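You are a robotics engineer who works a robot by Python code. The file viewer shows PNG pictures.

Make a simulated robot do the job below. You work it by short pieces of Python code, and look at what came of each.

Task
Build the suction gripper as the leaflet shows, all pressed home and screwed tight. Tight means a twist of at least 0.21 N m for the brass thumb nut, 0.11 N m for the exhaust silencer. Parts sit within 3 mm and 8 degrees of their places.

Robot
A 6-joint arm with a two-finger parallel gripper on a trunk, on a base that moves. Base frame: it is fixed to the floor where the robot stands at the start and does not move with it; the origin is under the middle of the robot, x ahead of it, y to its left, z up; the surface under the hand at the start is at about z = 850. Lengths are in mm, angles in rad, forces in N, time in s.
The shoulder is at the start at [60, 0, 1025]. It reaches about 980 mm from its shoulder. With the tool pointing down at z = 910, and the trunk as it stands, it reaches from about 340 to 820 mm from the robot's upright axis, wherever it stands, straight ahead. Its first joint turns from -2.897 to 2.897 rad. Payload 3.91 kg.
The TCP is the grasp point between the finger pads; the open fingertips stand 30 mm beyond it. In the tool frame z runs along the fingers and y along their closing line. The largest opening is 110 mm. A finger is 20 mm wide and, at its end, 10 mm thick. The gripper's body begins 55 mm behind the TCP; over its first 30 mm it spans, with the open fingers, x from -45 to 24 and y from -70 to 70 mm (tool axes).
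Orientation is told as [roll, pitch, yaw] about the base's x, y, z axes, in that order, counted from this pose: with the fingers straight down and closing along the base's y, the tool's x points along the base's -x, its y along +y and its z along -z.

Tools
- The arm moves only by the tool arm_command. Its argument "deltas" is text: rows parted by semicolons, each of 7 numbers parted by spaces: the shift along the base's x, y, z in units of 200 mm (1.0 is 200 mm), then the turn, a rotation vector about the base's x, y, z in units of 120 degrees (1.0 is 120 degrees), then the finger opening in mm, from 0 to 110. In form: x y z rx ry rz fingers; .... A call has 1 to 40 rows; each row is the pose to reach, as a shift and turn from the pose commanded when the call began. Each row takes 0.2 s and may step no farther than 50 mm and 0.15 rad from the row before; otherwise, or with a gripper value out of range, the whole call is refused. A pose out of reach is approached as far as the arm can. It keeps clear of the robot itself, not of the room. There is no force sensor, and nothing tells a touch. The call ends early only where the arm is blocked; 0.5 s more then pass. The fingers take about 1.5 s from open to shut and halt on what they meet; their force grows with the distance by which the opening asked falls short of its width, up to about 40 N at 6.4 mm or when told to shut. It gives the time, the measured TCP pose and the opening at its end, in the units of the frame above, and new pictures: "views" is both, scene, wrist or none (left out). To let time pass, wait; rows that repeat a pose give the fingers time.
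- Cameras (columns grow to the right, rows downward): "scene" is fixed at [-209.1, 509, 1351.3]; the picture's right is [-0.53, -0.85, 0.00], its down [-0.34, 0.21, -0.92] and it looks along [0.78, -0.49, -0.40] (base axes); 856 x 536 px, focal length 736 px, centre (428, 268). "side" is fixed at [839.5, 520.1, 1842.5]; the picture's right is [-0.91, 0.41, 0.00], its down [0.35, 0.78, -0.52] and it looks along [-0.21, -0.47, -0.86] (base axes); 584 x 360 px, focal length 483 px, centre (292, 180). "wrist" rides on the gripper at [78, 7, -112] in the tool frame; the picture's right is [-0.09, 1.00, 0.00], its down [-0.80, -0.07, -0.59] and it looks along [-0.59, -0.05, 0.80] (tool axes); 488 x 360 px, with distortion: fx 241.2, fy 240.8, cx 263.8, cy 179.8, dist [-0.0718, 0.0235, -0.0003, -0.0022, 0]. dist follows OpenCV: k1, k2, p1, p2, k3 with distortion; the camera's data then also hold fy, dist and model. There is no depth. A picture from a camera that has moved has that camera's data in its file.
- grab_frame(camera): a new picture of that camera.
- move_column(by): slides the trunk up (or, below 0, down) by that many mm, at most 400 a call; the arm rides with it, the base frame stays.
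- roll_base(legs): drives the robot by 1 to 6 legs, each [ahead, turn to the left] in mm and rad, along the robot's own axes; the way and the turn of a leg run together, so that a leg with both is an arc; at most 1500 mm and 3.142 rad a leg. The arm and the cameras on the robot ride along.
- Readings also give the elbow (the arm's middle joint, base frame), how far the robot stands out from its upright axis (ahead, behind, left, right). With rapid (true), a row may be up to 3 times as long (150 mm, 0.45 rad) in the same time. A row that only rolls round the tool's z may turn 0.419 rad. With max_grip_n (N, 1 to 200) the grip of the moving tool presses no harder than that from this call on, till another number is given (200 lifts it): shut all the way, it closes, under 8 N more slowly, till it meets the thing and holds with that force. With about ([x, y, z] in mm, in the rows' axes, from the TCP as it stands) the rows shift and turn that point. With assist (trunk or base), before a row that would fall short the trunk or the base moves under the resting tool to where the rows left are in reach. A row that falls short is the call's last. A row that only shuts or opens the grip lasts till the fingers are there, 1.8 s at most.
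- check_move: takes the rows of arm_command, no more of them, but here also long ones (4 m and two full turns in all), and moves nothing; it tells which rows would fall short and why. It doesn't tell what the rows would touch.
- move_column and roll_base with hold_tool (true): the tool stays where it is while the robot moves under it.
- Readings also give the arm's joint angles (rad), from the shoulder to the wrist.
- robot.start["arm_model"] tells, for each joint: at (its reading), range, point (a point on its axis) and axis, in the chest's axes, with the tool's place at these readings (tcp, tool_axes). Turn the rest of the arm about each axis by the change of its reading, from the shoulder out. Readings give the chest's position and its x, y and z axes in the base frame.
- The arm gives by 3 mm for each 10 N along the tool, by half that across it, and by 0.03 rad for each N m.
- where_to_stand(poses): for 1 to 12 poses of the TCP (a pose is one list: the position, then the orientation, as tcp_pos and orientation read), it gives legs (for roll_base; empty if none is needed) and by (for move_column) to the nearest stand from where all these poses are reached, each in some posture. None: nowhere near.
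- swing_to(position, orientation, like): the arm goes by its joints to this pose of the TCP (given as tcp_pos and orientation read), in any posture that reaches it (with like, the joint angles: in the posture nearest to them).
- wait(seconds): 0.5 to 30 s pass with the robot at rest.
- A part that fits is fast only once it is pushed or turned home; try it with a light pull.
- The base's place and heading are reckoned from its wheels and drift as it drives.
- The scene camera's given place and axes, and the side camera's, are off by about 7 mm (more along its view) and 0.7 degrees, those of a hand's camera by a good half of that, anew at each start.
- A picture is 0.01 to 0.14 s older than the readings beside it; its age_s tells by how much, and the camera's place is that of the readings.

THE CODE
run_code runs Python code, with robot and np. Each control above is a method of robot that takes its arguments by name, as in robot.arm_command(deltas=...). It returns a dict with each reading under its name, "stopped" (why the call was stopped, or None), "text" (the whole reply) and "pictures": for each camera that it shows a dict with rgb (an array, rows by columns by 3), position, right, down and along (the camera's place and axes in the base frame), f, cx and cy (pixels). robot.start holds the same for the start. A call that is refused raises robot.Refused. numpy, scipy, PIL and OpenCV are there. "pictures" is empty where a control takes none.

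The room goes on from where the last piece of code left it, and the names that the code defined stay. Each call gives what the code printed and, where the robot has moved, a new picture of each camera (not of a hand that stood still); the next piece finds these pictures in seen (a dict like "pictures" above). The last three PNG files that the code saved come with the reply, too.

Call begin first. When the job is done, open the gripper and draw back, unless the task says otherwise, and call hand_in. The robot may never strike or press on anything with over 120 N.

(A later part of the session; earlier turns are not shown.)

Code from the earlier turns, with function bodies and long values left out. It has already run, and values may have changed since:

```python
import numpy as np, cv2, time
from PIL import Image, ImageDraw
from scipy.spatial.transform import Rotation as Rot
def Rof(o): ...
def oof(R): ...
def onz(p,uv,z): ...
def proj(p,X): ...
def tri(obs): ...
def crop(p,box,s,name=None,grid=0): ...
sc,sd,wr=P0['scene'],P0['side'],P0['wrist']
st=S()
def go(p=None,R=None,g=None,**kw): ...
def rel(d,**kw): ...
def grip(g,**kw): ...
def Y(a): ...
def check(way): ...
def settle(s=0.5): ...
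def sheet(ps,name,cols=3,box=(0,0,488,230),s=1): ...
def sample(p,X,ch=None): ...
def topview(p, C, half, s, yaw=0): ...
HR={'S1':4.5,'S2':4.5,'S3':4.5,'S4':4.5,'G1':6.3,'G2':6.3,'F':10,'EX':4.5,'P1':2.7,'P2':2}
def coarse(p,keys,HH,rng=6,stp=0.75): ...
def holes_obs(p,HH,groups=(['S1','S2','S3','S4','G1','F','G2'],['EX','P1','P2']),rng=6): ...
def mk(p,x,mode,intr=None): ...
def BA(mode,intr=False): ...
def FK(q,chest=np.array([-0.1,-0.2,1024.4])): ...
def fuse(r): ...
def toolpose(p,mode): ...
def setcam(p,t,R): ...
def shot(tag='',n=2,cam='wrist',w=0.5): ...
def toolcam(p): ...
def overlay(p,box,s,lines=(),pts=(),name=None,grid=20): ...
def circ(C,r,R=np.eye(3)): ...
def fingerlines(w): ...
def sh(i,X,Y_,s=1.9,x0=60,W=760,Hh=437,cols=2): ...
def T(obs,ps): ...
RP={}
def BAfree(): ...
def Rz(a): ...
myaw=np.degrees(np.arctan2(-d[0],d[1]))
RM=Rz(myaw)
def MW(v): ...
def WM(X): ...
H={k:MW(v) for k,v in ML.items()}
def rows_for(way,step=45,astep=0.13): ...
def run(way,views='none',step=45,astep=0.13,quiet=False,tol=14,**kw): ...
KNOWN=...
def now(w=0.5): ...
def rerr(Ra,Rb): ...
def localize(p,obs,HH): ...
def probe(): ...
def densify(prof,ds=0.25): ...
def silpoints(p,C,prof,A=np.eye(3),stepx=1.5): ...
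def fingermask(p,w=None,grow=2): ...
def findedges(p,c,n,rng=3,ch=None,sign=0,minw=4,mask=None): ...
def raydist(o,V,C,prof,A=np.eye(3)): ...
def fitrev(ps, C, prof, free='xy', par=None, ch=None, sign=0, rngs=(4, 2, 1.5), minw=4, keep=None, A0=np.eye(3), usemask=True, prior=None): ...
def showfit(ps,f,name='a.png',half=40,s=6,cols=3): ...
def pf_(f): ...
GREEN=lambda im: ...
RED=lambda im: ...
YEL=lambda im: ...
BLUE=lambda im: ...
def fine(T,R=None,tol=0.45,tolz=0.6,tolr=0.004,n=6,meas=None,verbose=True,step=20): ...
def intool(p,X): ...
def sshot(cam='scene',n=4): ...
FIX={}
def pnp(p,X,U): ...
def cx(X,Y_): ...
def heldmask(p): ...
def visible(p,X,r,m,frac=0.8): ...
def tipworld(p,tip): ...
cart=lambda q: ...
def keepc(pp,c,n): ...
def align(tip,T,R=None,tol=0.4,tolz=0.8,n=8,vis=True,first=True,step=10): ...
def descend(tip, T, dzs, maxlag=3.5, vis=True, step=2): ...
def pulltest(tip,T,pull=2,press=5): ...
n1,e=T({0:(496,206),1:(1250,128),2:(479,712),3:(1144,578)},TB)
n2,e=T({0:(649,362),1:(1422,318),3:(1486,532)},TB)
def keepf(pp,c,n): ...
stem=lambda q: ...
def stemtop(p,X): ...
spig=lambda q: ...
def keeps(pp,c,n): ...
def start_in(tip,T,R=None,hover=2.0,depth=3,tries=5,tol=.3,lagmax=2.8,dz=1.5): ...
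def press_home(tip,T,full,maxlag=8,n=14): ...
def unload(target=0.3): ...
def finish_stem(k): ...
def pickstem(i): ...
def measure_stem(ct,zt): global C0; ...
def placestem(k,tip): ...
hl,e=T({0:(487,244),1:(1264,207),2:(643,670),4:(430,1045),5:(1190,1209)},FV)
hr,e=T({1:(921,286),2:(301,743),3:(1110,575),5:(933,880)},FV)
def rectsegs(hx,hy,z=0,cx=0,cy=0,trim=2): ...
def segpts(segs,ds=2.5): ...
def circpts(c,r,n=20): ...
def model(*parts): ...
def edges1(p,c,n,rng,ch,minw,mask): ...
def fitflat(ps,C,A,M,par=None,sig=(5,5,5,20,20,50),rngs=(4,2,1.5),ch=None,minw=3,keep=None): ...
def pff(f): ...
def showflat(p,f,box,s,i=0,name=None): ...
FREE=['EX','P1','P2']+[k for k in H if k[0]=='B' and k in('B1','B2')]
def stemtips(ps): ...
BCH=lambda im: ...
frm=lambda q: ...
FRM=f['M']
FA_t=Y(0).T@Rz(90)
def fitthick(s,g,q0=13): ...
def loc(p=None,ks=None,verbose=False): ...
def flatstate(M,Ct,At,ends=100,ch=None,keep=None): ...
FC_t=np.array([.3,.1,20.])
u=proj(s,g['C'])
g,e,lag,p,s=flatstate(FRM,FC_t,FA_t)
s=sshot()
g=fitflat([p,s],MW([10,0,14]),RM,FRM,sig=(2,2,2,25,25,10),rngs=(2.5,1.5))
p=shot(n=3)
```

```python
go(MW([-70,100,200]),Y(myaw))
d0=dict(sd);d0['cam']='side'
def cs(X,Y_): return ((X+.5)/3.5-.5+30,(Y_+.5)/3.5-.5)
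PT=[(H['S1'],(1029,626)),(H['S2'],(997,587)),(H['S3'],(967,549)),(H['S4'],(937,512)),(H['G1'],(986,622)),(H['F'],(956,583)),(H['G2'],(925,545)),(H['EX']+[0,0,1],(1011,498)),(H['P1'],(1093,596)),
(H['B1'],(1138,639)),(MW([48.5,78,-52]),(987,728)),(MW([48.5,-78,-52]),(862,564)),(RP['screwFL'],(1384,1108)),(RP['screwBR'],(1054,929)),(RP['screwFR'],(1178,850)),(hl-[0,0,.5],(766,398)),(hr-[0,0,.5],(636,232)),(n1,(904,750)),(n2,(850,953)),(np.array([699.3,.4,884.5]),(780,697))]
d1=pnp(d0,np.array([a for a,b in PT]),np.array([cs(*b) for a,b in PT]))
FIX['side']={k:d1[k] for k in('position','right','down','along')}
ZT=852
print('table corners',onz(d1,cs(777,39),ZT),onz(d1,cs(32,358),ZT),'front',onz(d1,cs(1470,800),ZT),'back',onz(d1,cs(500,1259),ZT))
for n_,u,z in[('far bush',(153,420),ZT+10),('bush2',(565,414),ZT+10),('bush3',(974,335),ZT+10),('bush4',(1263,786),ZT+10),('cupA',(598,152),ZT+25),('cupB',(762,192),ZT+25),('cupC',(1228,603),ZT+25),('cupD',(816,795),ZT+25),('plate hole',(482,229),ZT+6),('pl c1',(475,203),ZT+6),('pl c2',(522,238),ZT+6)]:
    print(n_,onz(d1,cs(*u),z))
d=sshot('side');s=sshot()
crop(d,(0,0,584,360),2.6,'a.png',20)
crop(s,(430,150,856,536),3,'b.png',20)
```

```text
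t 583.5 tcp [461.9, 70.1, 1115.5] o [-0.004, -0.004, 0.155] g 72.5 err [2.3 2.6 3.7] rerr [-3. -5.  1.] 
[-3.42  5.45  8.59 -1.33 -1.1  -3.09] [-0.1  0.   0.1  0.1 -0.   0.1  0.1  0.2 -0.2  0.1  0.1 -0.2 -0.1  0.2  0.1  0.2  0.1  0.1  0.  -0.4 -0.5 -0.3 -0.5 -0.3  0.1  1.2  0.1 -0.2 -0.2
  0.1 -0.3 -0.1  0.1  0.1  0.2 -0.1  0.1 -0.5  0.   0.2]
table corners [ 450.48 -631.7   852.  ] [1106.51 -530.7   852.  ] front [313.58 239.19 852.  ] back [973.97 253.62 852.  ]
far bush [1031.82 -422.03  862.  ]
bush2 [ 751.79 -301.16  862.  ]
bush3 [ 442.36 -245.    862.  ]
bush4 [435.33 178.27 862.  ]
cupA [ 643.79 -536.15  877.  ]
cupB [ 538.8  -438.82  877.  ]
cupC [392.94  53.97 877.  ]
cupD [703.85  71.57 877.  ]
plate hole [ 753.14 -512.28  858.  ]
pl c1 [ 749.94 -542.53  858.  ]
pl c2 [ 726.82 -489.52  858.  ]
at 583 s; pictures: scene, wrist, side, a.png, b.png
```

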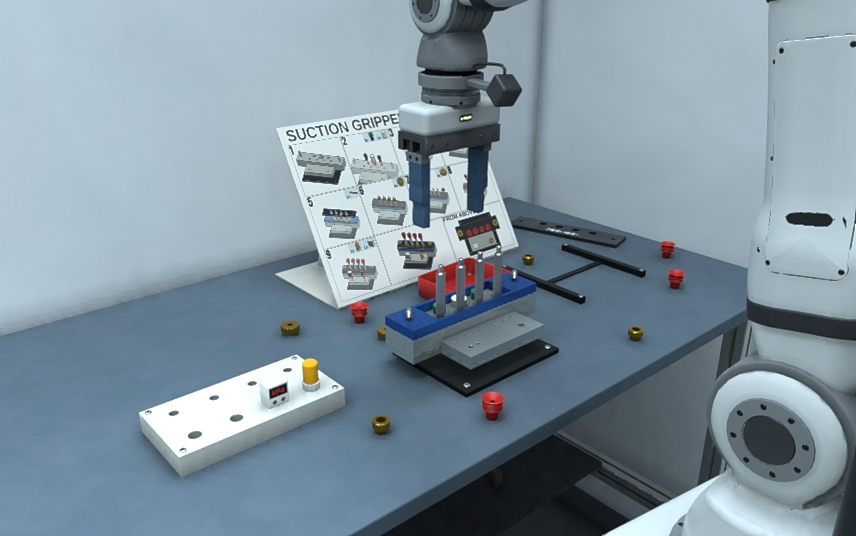

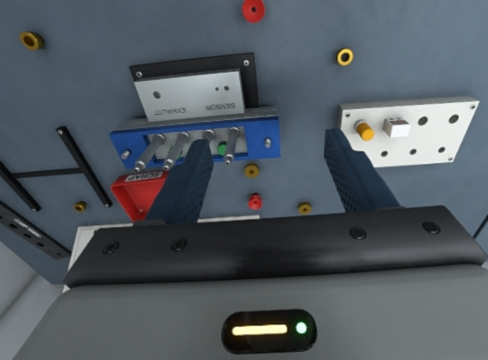

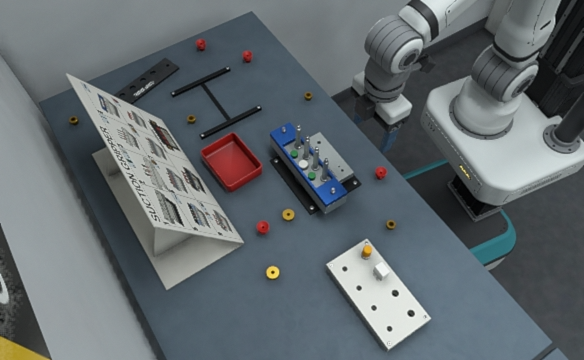

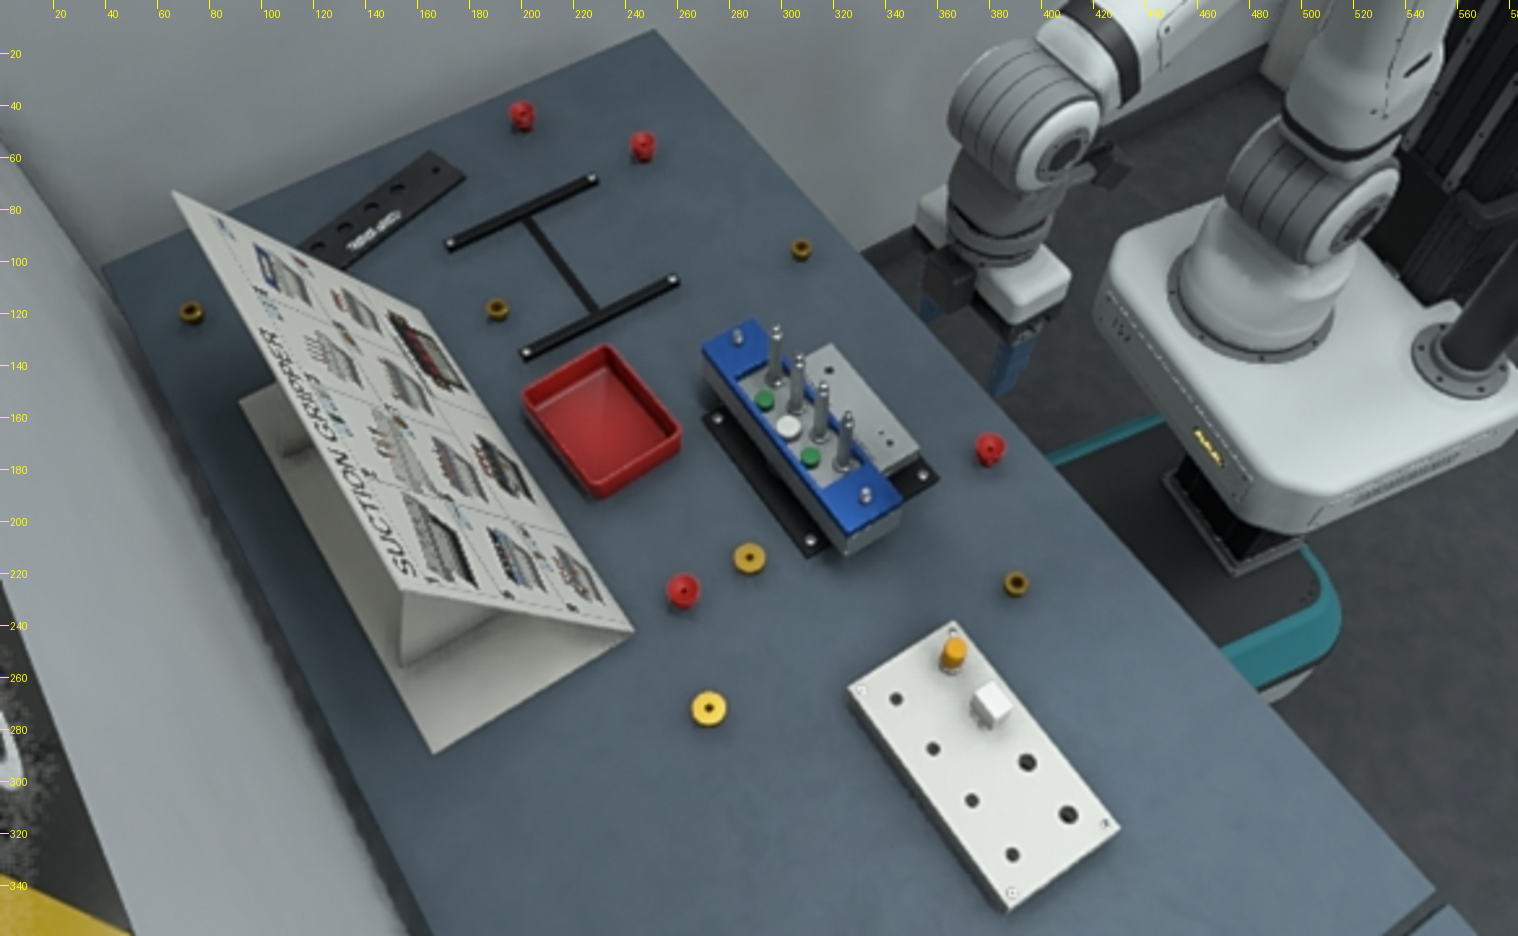

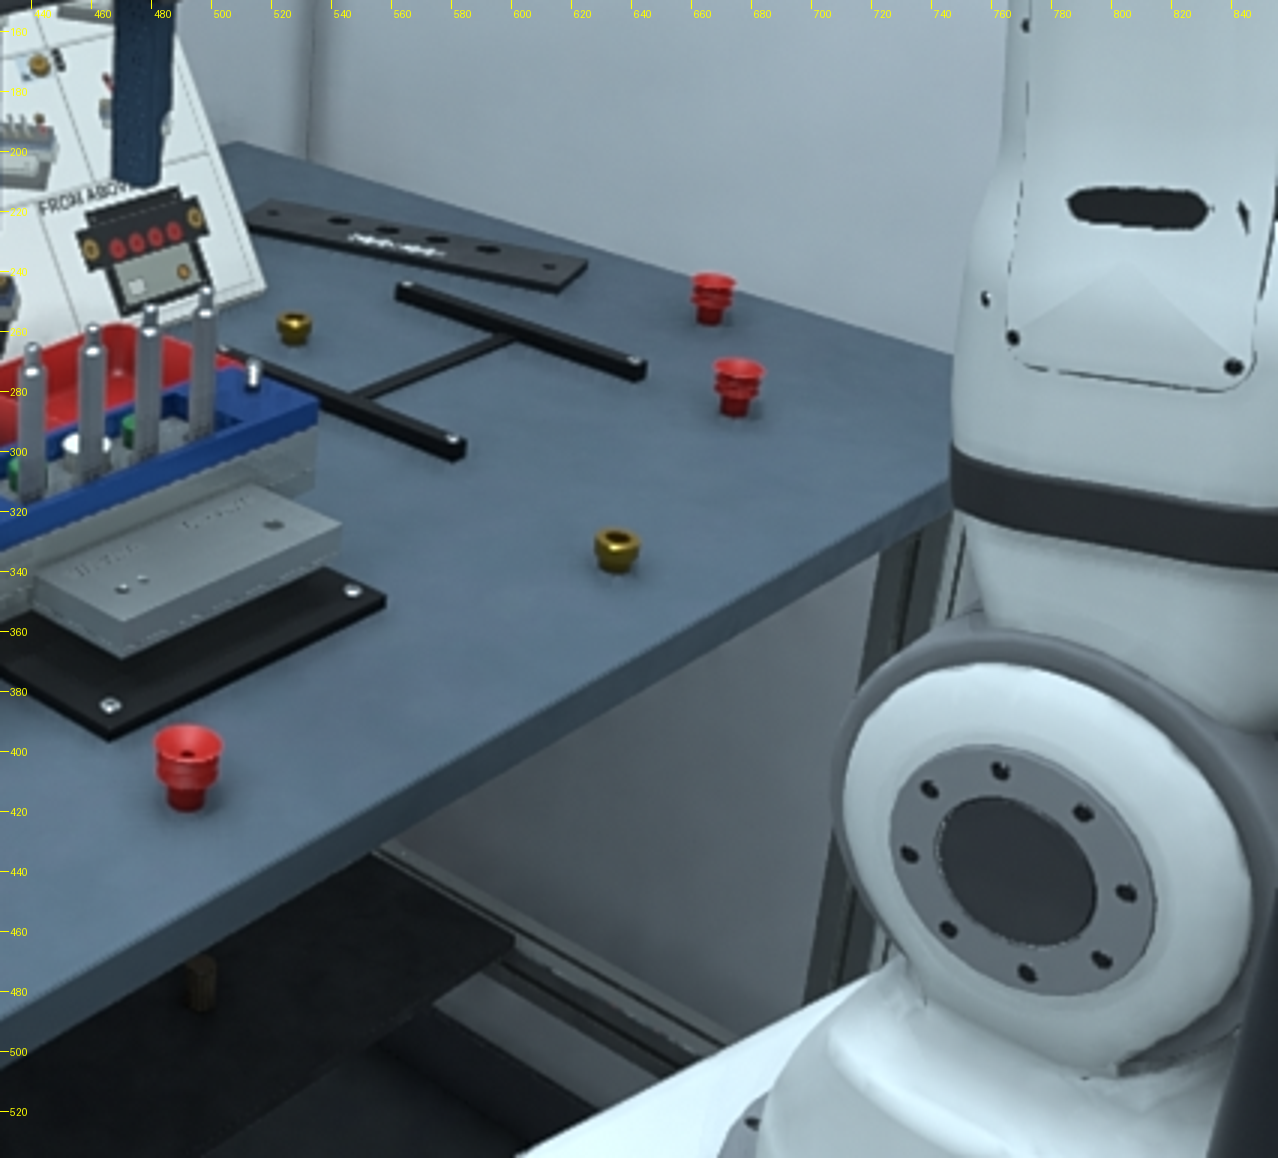

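```python
def UV(u,v,z=0): return np.r_[(RM@[u,v,0])[:2],z]
def toUV(X): return RM.T@np.array(X,float)
go(UV(450,-200,1120),Y(myaw),110)
EV=[]
for t,ya in [(UV(270,-330,1050),0),(UV(200,-420,1100),0),(UV(150,-420,1100),-90),(UV(100,-430,1100),-150)]:
    go(t,Y(myaw+ya));EV.append(shot())
sheet(EV,'a.png',2,(0,0,488,230),1.55)
print(st.last['text'])
```

```text
t 585.0 tcp [479.8, -127.4, 1122.9] o [0.002, -0.004, 0.155] g 110.3 err [4.5 1.2 2.9] rerr [ 3. -4.  1.] 
 t 586.7 tcp [322.8, -284.1, 1051.4] o [0.001, -0.004, 0.155] g 110.3 err [5.4 0.6 1.4] rerr [ 2. -4.  1.] 
 t 588.3 tcp [267.0, -384.9, 1100.1] o [0.001, -0.005, 0.158] g 110.3 err [ 5.  -0.5  0.1] rerr [ 2. -5.  4.] 
 t 591.8 tcp [214.6, -391.3, 1100.3] o [0.003, -0.002, -1.417] g 110.3 err [2.  0.7 0.3] rerr [-2. -3. -0.] 
 t 594.5 tcp [167.2, -409.3, 1099.7] o [0.001, -0.001, -2.461] g 110.3 err [ 2.5  0.3 -0.3] rerr [-1.  0.  3.] 
t: 595.0
tcp_pos: [167.0, -408.9, 1099.7]
orientation: [0.001, -0.001, -2.459]
grip_width: 110.3
joint angles: [1.316, 0.08, 0.0, 1.909, -0.002, 1.152, 1.145]
elbow: [77.1, -69.6, 1418.9]
trunk travel left (down, up): [-450.0, 160.0]
robot x, y, heading: [0.8, -1.2, 0.001]
stands out: [260.0, 260.0, 263.0, 471.0]
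chest position: [-0.1, -0.2, 1024.4]
chest axes: [[1.0, 0.0, 0.0], [0.0, 1.0, 0.0], [0.0, 0.0, 1.0]]
at 595 s; pictures: scene, wrist, side, a.png
```

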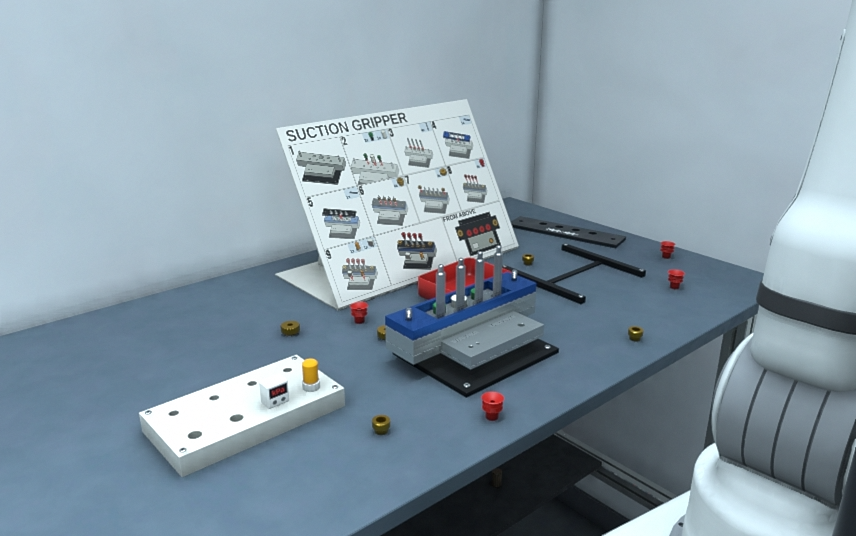

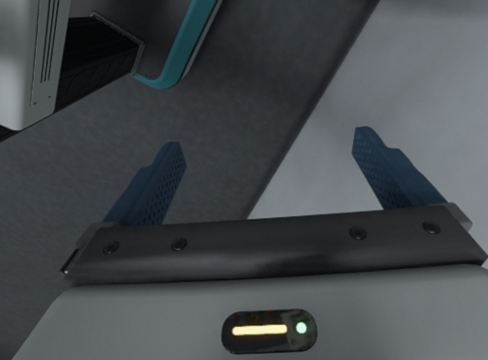

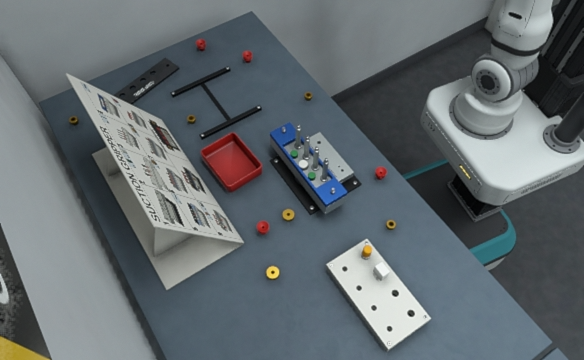

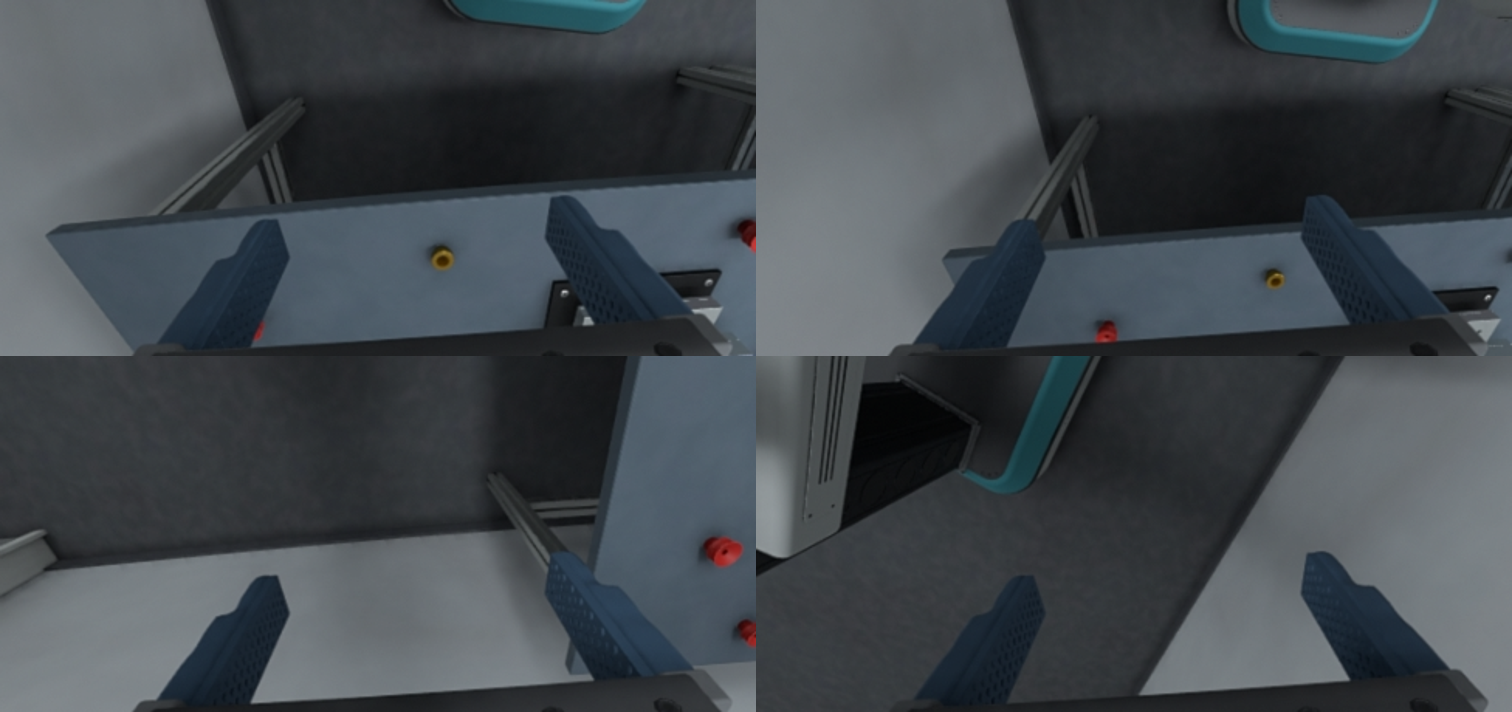

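```python
def e_(i,X,Y_): return ((X-(i%2)*756)/1.55,(Y_-(i//2)*356)/1.55)
print('leg R',toUV(onz(EV[0],e_(0,298,103),0)),toUV(onz(EV[2],e_(2,491,478),0)),'leg L',toUV(onz(EV[0],e_(0,680,77),0)))
print('wall',toUV(onz(EV[2],e_(2,300,540),0)),toUV(onz(EV[0],e_(0,230,50),0)),toUV(onz(EV[3],e_(3,1235,525),0)),'door',toUV(onz(EV[2],e_(2,45,533),0)))
print('table corner',toUV(onz(EV[2],e_(2,572,674),ZT)),toUV(onz(EV[0],e_(0,48,237),ZT)))
for z in(865,840,800):
    print(z,[onz(d1,np.array(u)/2.6,z) for u in[(1117,250),(1140,228),(1262,470),(1310,487),(1095,315),(1250,510)]])
for n_,P in[('plate',[[845,-472,885,0,0,np.radians(23.5)]]),('bush',[[1032,-422,885,0,0,0]])]:
    print(robot.where_to_stand(poses=P)['text'])
go(UV(200,-420,1130),Y(myaw-30));go(UV(480,-200,1160),Y(myaw))
```

```text
leg R [ 402.3  -658.32    0.  ] [ 398.34 -658.15    0.  ] leg L [412.48 446.29   0.  ]
wall [-243.35 -808.49    0.  ] [ 250.06 -809.14    0.  ] [-129.46 -806.85    0.  ] door [-1119.58  -694.83     0.  ]
table corner [ 346.54 -693.78  852.  ] [ 346.99 -692.25  852.  ]
865 [array([ 149.09, -105.96,  865.  ]), array([ 111.04, -121.47,  865.  ]), array([172.16, 173.14, 865.  ]), array([143.27, 206.07, 865.  ]), array([214.97, -43.38, 865.  ]), array([207.26, 203.39, 865.  ])]
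840 [array([ 131.67, -121.97,  840.  ]), array([  92.65, -137.87,  840.  ]), array([155.33, 164.2 , 840.  ]), array([125.71, 197.97, 840.  ]), array([199.22, -57.8 , 840.  ]), array([191.32, 195.22, 840.  ])]
800 [array([ 103.81, -147.59,  800.  ]), array([  63.24, -164.12,  800.  ]), array([128.4 , 149.91, 800.  ]), array([ 97.61, 185.01, 800.  ]), array([174.03, -80.88, 800.  ]), array([165.81, 182.15, 800.  ])]
legs: [[0.0, -0.785], [318.2, 0.0], [0.0, 0.785]]
by: 100.0
legs: [[0.0, -0.675], [480.2, 0.0], [0.0, 0.675]]
by: -100.0
 t 598.8 tcp [263.4, -384.2, 1130.7] o [0.0, -0.002, -0.364] g 110.3 err [1.4 0.2 0.7] rerr [-1. -2.  6.] 
 t 601.0 tcp [507.9, -124.2, 1157.9] o [0.003, 0.001, 0.153] g 110.3 err [ 2.9 -0.2 -2.1] rerr [ 3.  1. -1.]
at 601 s; pictures: scene, wrist, side
```

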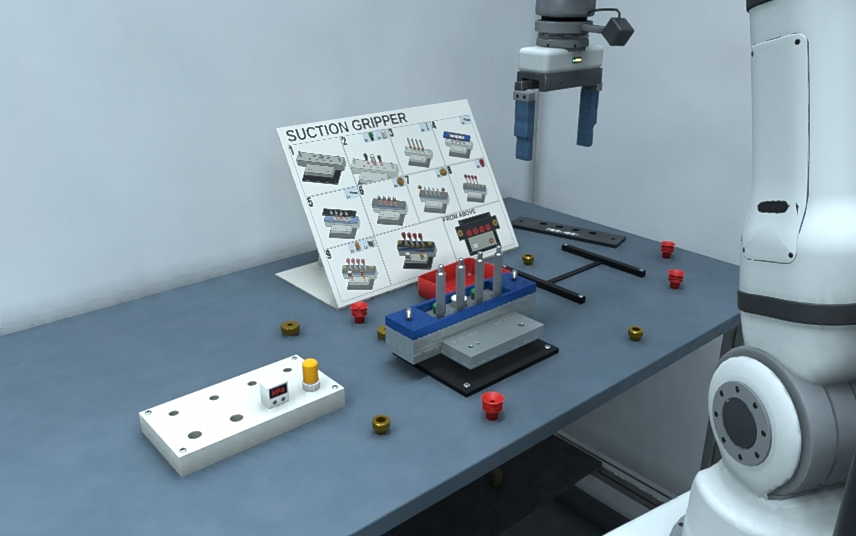

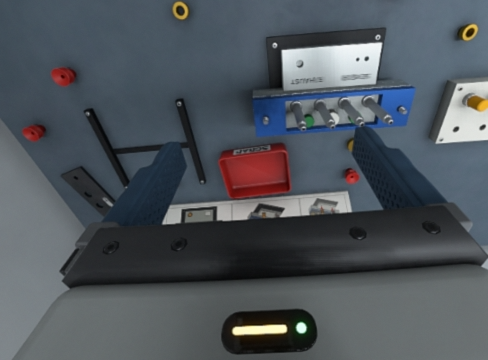

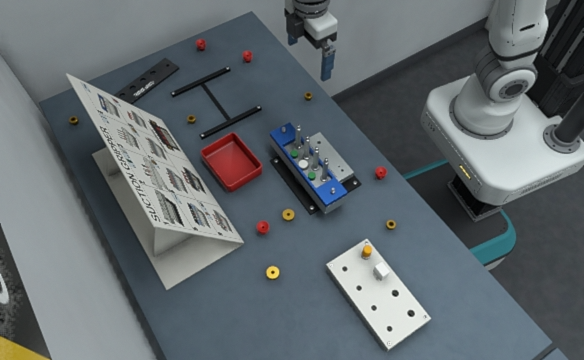

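```python
go(UV(540,-250,1160),Y(myaw))
def roll(legs):
    r=robot.roll_base(legs=legs,hold_tool=True); st.last=r
    print(r['text']); return r
r=roll([[0,np.radians(myaw-90)]])
```

```text
t 601.9 tcp [572.1, -162.5, 1160.1] o [0.005, 0.003, 0.153] g 110.3 err [0.2 1.8 0.1] rerr [ 4.  4. -1.] 
t: 614.3
tcp_pos: [569.4, -169.5, 1161.1]
orientation: [-0.003, -0.004, 0.135]
grip_width: 110.3
joint angles: [-1.208, 0.333, 0.0, 1.403, 0.0, 1.4, -0.353]
elbow: [207.8, -93.3, 1391.6]
trunk travel left (down, up): [-450.0, 160.0]
robot x, y, heading: [35.6, 7.6, -1.429]
stands out: [321.0, 260.0, 554.0, 263.0]
chest position: [33.8, 5.2, 1025.6]
chest axes: [[0.1445, -0.9895, 0.0], [0.9895, 0.1445, -0.0001], [0.0001, 0.0001, 1.0]]
at 614 s; pictures: scene, wrist, side
```

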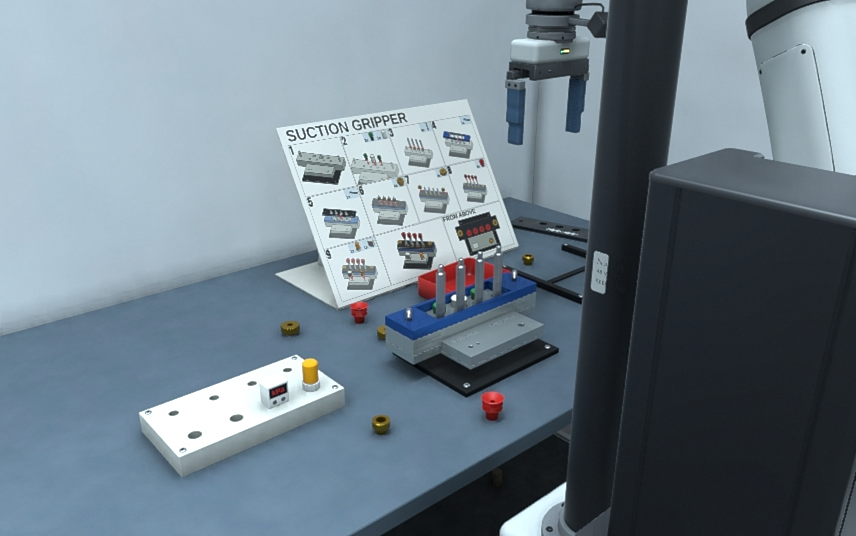

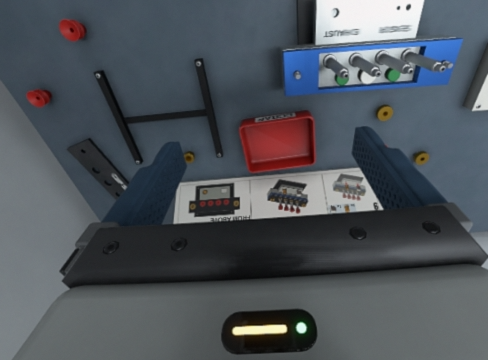

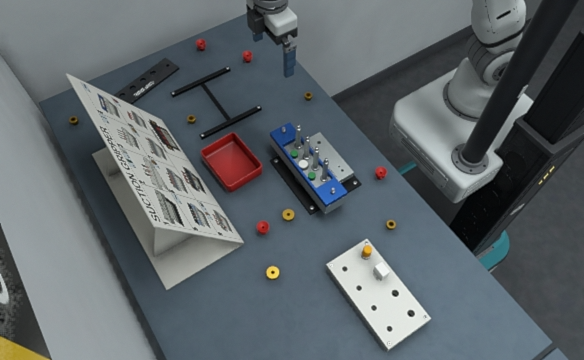

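```python
r=roll([[335,0]])
h=r['robot x, y, heading'][2]
r=roll([[0,np.radians(myaw)-h]])
print(toUV(r['chest position']))
```

```text
t: 622.0
tcp_pos: [572.4, -186.7, 1160.6]
orientation: [-0.001, -0.004, 0.132]
grip_width: 110.3
joint angles: [-1.848, 0.297, 0.0, 1.459, -0.002, 1.384, 0.288]
elbow: [233.0, -337.5, 1397.6]
trunk travel left (down, up): [-450.0, 160.0]
robot x, y, heading: [84.1, -338.6, -1.433]
stands out: [260.0, 260.0, 552.0, 263.0]
chest position: [83.4, -338.5, 1025.6]
chest axes: [[0.14, -0.9902, 0.0004], [0.9902, 0.14, -0.0001], [0.0001, 0.0004, 1.0]]
t: 635.2
tcp_pos: [573.1, -189.6, 1160.1]
orientation: [-0.003, -0.006, 0.121]
grip_width: 110.3
joint angles: [-0.183, 0.115, 0.0, 1.698, -0.005, 1.323, 0.206]
elbow: [222.2, -311.0, 1418.8]
trunk travel left (down, up): [-450.0, 160.0]
robot x, y, heading: [84.7, -344.1, 0.144]
stands out: [551.0, 260.0, 263.0, 263.0]
chest position: [84.1, -343.1, 1026.1]
chest axes: [[0.9897, 0.143, -0.0002], [-0.143, 0.9897, 0.0], [0.0002, 0.0, 1.0]]
[  30.5  -351.94 1026.1 ]
at 635 s; pictures: scene, wrist, side
```

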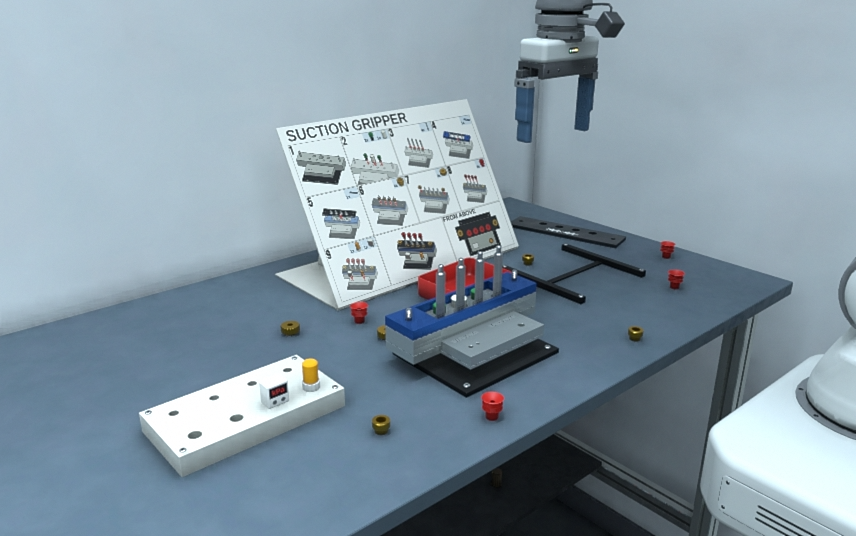

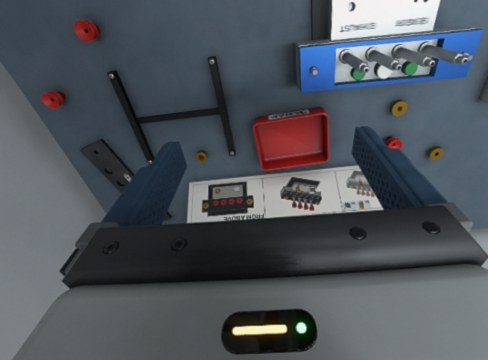

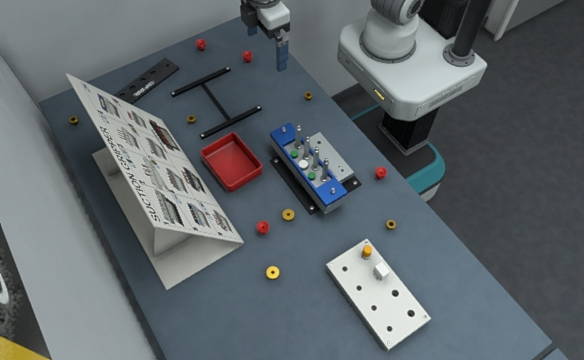

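```python
src10=r'''
st.W=np.eye(3);st.w=np.zeros(3)
def rawpose(r): return st.W@np.array(r['tcp_pos'],float)+st.w, st.W@Rof(r['orientation'])
def fuse(r):
    t1,R1=np.array(r['tcp_pos'],float),Rof(r['orientation'])
    Cx=np.array(r.get('chest axes',np.eye(3)),float).T;u,_,vt=np.linalg.svd(Cx);Cx=u@vt
    t2,R2=FK(r['joint angles'],np.zeros(3));t2=Cx@t2+np.array(r['chest position'],float);R2=Cx@R2
    w=0.62
    return st.W@((1-w)*t1+w*t2)+st.w,st.W@Rot.from_matrix([R1,R2]).mean([1-w,w]).as_matrix()
def fmt(rows):
    out=[]
    for q,Q,g in rows:
        d=st.W.T@(q-st.p)/200; r=st.W.T@Rot.from_matrix(Q@st.R.T).as_rotvec()/(2*np.pi/3)
        out.append(' '.join('%.6f'%v for v in list(d)+list(r))+' %.2f'%g)
    return '; '.join(out)
def report(r,tag=''):
    t,R=rawpose(r)
    print(tag,'t',r['t'],'tcp',t.round(1),'yaw %.1f'%np.degrees(oof(R)[2]),'g',r['grip_width'],'err',(t-st.p).round(1),'rerr',(rerr(R,st.R)*1000).round(0),'STOP:'+str(r['stopped']) if r['stopped'] else '')
def sync(r=None):
    st.p,st.R=fuse(r or st.last)
def run(way,views='none',step=45,astep=0.13,quiet=False,tol=14,rtol=0.08,**kw):
    rows=rows_for(way,step,astep)
    while rows:
        n=min(40,len(rows));tot=0;RR=st.R
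        for i in range(n):
            tot+=Rot.from_matrix(rows[i][1]@RR.T).magnitude();RR=rows[i][1]
            if tot>3.0: n=max(1,i);break
        ch,rows=rows[:n],rows[n:]
        r=robot.arm_command(deltas=fmt(ch),views=(views if not rows else 'none'),**kw)
        st.p,st.R,st.g=ch[-1][0].copy(),ch[-1][1].copy(),ch[-1][2]; st.last=r
        t,R=rawpose(r)
        extra=[l for l in r['text'].split('\n') if l.split(':')[0] not in KNOWN]
        if extra: print('EXTRA',extra)
        bad=np.linalg.norm(t-st.p)>tol or Rot.from_matrix(R@st.R.T).magnitude()>rtol or any('out of reach' in l for l in extra)
        if r['stopped'] or bad:
            report(r,'!!'); print(r['text']); sync(r); raise RuntimeError('stopped: '+str(r['stopped']))
    if not quiet: report(r)
    return r
def rebase(dR,dt):
    # new world = dR @ old world + dt
    st.W=dR@st.W;st.w=dR@st.w+dt;st.p=dR@st.p+dt;st.R=dR@st.R
'''
open('h10.py','w').write(src10);exec(src10)
settle();sync();print(st.p,oof(st.R),rawpose(st.last)[0])
go(MW([-10,-40,170]),Y(myaw))
p=shot()
overlay(p,(60,0,460,230),3.6,[MW([10.46,0,14.1])+np.array([(29,117,0),(29,-117,0),(-29,-117,0),(-29,117,0),(29,117,0)])@RM.T]+[circ(H[k],HR[k]) for k in FREE],name='a.png');
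```

```text
[ 572.64 -189.92 1161.4 ] [-0.   -0.01  0.12] [ 572.8 -189.5 1160.1]
 t 636.9 tcp [ 539.6  -62.9 1079.7] yaw 8.9 g 110.3 err [-0.7 -1.2 -2.1] rerr [-2. -1.  1.]
at 637 s; pictures: scene, wrist, side, a.png
```

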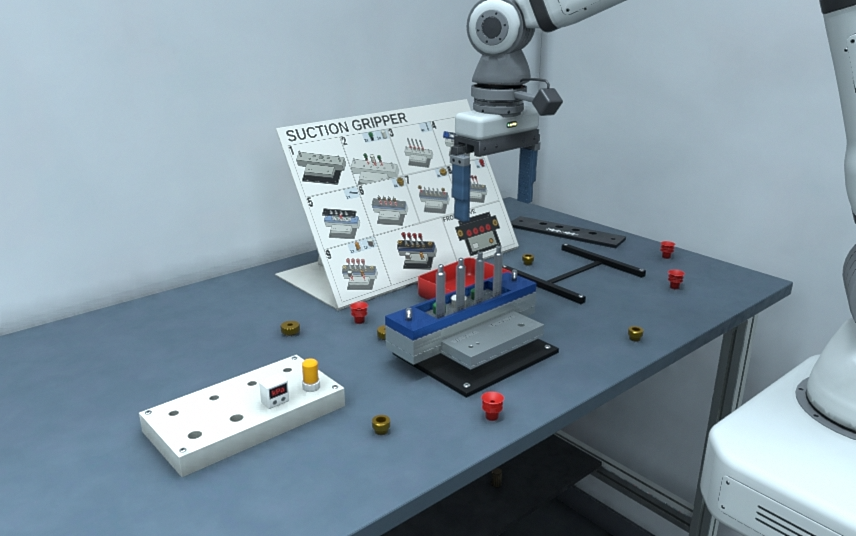

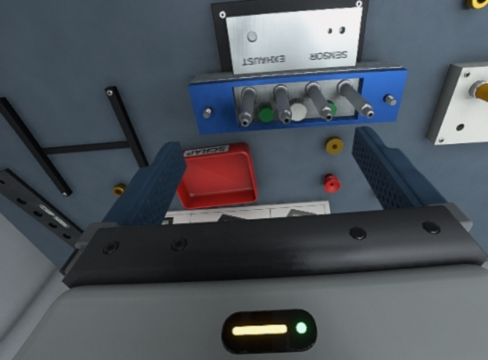

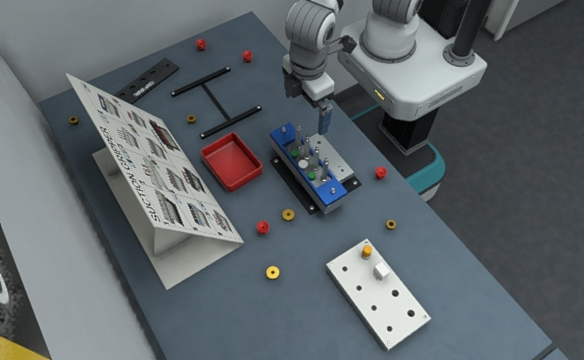

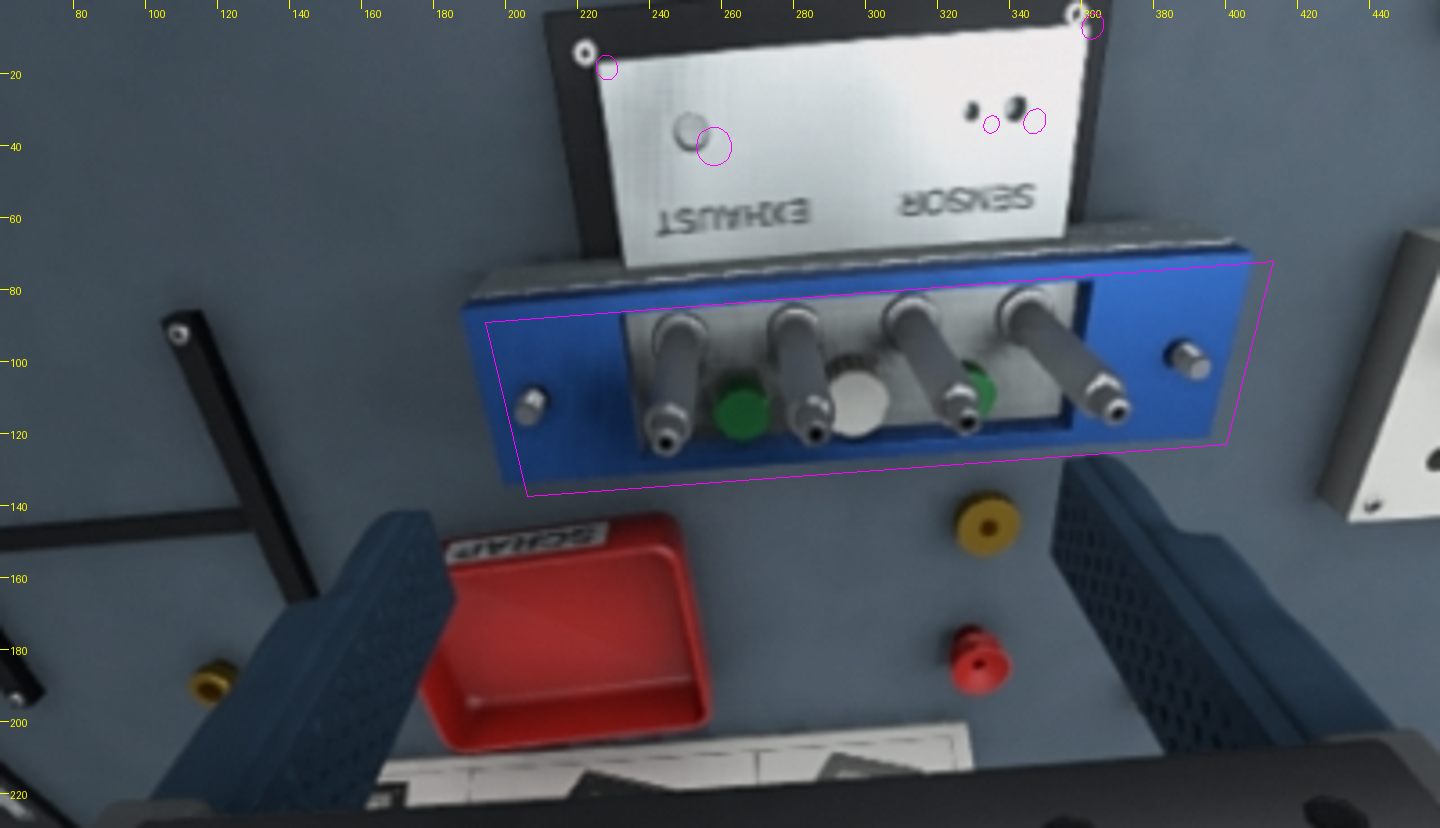

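```python
r=roll([[95,0]]);settle();sync()
DECK=model(segpts([((-74.5,-64,-16),(-74.5,64,-16))]))
FRC=MW([10.46,-.02,14.1])
def register(ps,M,C,A,ch=None,init=(0,0)):
    # coarse grid, then edge fit
    best=None
    for dx in np.arange(-12,12.1,4):
        for dy in np.arange(-12,12.1,4):
            g=fitflat(ps[:1],C+[dx,dy,0],A,M,sig=(5,5,.5,1,1,30),rngs=(3,1.5),ch=ch)
            sc_=g['inl']*g['n']
            if best is None or sc_>best[0]: best=(sc_,g)
    g=fitflat(ps,best[1]['C'],best[1]['A'],M,sig=(5,5,3,1,1,30),rngs=(2,1.5),ch=ch);pff(g)
    yw=np.degrees(Rot.from_matrix(A).as_euler('xyz')[2]-Rot.from_matrix(g['A']).as_euler('xyz')[2])
    dR=Rz(yw);dt=C-dR@g['C'];print('yaw',yw,'shift at part',C-g['C']);return dR,dt
ps=[]
for v,ya in [([-10,-20,150],0),([-20,20,140],0),([10,-30,150],70),([10,30,150],-70)]:
    go(MW(v),Y(myaw+ya),quiet=True);ps.append(shot())
dR,dt=register(ps,FRM,FRC,Rz(8.84),ch=BCH)
rebase(dR,dt)
for p in ps:
    setcam(p,*fuse(p['read']));loc(p,verbose=True)
print(toUV(st.W@st.last['chest position']+st.w))
```

```text
t: 639.9
tcp_pos: [542.5, -61.9, 1080.8]
orientation: [0.0, -0.001, 0.156]
grip_width: 110.3
joint angles: [-0.564, 0.033, 0.0, 2.018, -0.002, 1.089, 0.552]
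elbow: [279.9, -288.6, 1427.2]
trunk travel left (down, up): [-450.0, 160.0]
robot x, y, heading: [177.4, -329.4, 0.145]
stands out: [452.0, 260.0, 282.0, 263.0]
chest position: [181.6, -328.3, 1024.2]
chest axes: [[0.9896, 0.1436, -0.0003], [-0.1436, 0.9896, 0.0], [0.0003, 0.0001, 1.0]]
C [553.08 -26.8  926.72] rpy deg [-0.02  0.    8.3 ] par [] n 1473 inl 0.87 med 0.35
yaw 0.5413436246601842 shift at part [ 1.34  7.78 -0.82]
loc ['EX', 'P1', 'P2', 'B2', 'G1t'] [-0.47 -0.58  0.29 -0.08  0.44 -0.97] 0.21278390844580047
loc ['EX', 'P1', 'P2', 'B1', 'B2'] [ 0.45 -0.55  0.31 -0.18  0.07 -0.85] 0.12104789325790813
loc ['EX', 'P1', 'P2', 'G1t', 'G2t'] [-0.06  0.07 -0.19  0.31  0.2  -2.82] 0.16112045137866463
loc ['P1', 'P2', 'B1', 'G1t'] [-0.34 -0.04 -0.05 -0.16  0.02  0.19] 0.040387391334544644
[ 132.71 -348.7  1023.78]
at 650 s; pictures: scene, wrist, side
```

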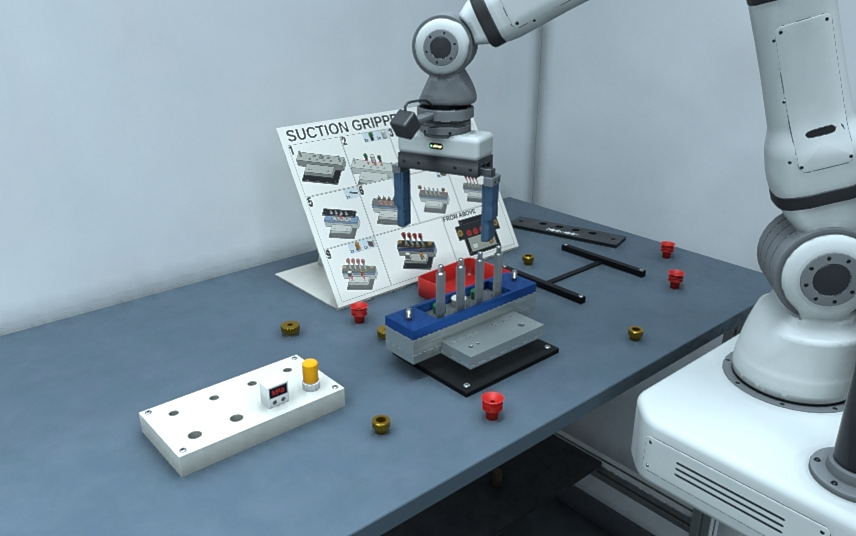

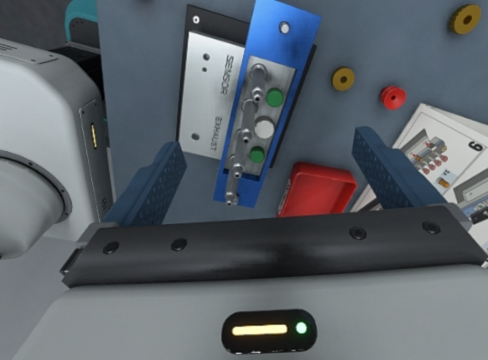

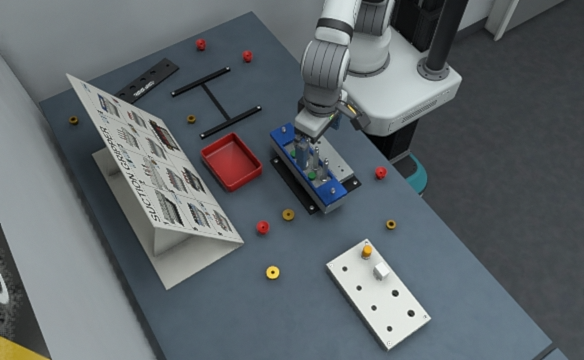

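```python
d=sshot('side');X,e=tri([(ps[-1],(94,137)),(d,(354,108))]);print('platform lamp',toUV(X),e)
go(UV(560,-300,1080),Y(myaw))
PV=[]
for t,ya in [([760,-490,1010],23.5),([800,-480,985],23.5),([830,-470,990],-20),([800,-490,990],70)]:
    check([(t,Y(ya),110)])
    go(t,Y(ya));PV.append(shot())
sheet(PV,'a.png',2,(60,0,460,230),1.9)
```

```text
platform lamp [ 322.77 -212.04  854.7 ] [4.13, 4.13]
 t 652.5 tcp [ 599.9 -210.7 1078.2] yaw 9.1 g 110.3 err [ 0.6 -0.1 -1.8] rerr [-2.  1.  6.] 
every row is in reach
 t 654.6 tcp [ 759.8 -491.5 1010.8] yaw 23.6 g 110.3 err [-0.2 -1.5  0.8] rerr [6. 3. 1.] 
every row is in reach
 t 656.4 tcp [ 798.9 -481.8  987.1] yaw 23.6 g 110.3 err [-1.1 -1.8  2.1] rerr [-2. -1.  1.] 
every row is in reach
 t 658.7 tcp [ 829.9 -471.6  989.6] yaw -19.7 g 110.3 err [-0.1 -1.6 -0.4] rerr [-3.  5.  5.] 
every row is in reach
 t 662.2 tcp [ 801.  -492.2  991. ] yaw 70.3 g 110.3 err [ 1.  -2.2  1. ] rerr [-1. -3.  6.]
at 663 s; pictures: scene, wrist, side, a.png
```

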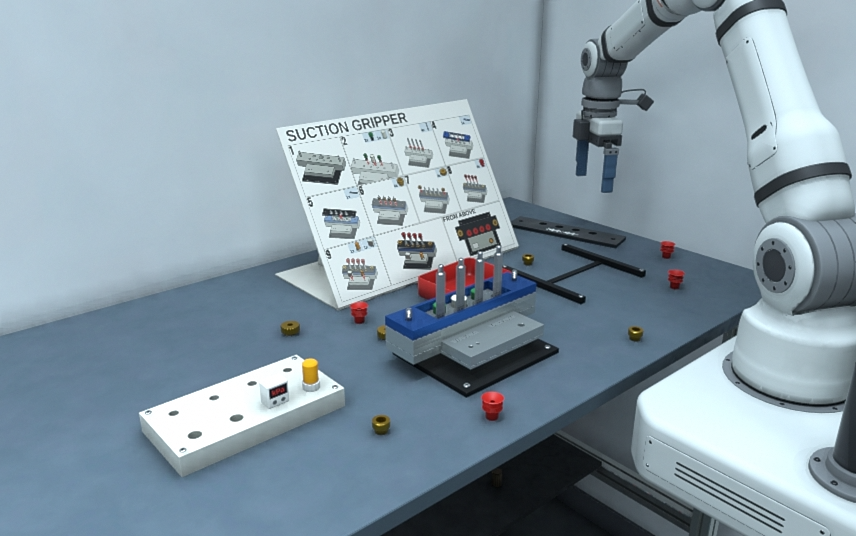

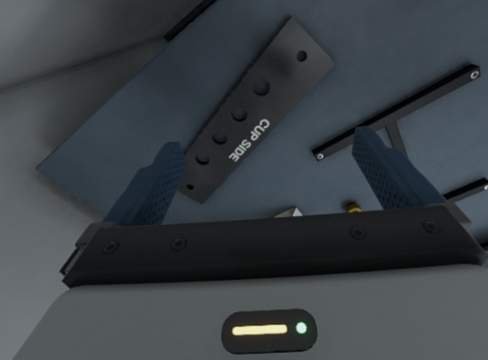

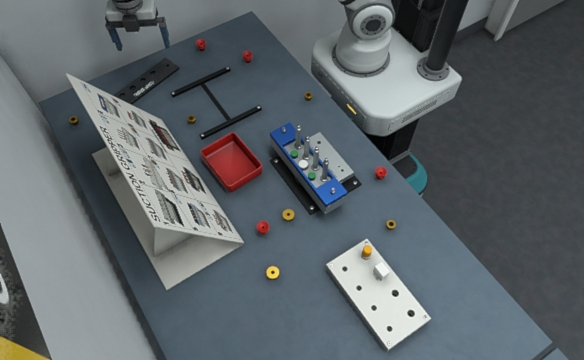

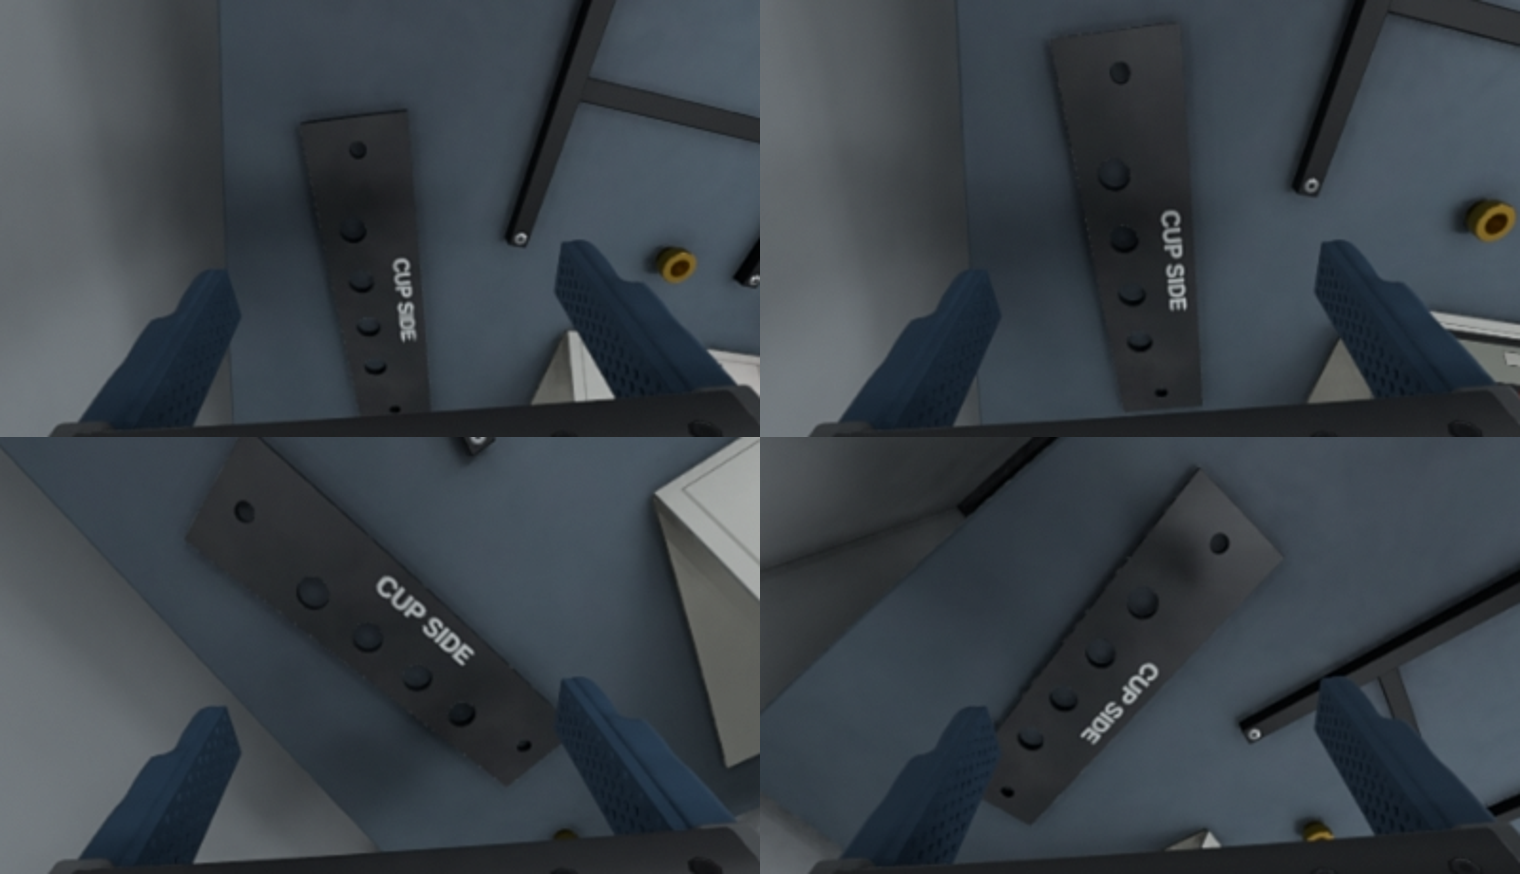

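```python
ha,e=T({0:(357,150),1:(1119,73),2:(244,511),3:(1219,543)},PV);print(ha,e)
hb,e=T({0:(395,409),1:(1161,393),2:(524,746),3:(1007,792)},PV);print(hb,e,np.linalg.norm(ha-hb))
pc=(ha+hb)/2;d_=ha-hb;pyaw=np.degrees(np.arctan2(-d_[0],d_[1]));print(pc,pyaw)
plm=lambda q:model(segpts(rectsegs(29,117)),circpts((0,100,0),q[0]),circpts((0,-100,0),q[0]),*[circpts((q[2],y,0),q[1],28) for y in(-54,-18,18,54)])
f=fitflat(PV,pc,Rz(pyaw),plm,[4.5,8,-10],minw=1.5,sig=(3,3,3,3,3,30));pff(f);PL=f
ims=[topview(p,f['C'],(40,125),5.5,pyaw) for p in (PV[1],PV[2],PV[3])]
ims=[np.clip(I.astype(float)*2.2,0,255).astype(np.uint8) for I in ims]
Image.fromarray(np.vstack(ims)).save('a.png')
s=sshot();u=proj(s,f['C']);showflat(s,f,(u[0]-70,u[1]-25,u[0]+70,u[1]+25),10,None,'b.png');
```

```text
[ 753.98 -511.81  857.51] [0.44, 0.56, 0.68, 0.23]
[ 935.27 -427.03  857.65] [0.78, 0.37, 0.29, 0.25] 200.14170856382447
[ 844.62 -469.42  857.58] 115.06283371787048
C [ 844.77 -469.55  856.91] rpy deg [  0.07   0.03 114.94] par [ 4.59  8.26 -9.93] n 1309 inl 0.90 med 0.26
at 663 s; pictures: a.png, b.png
```

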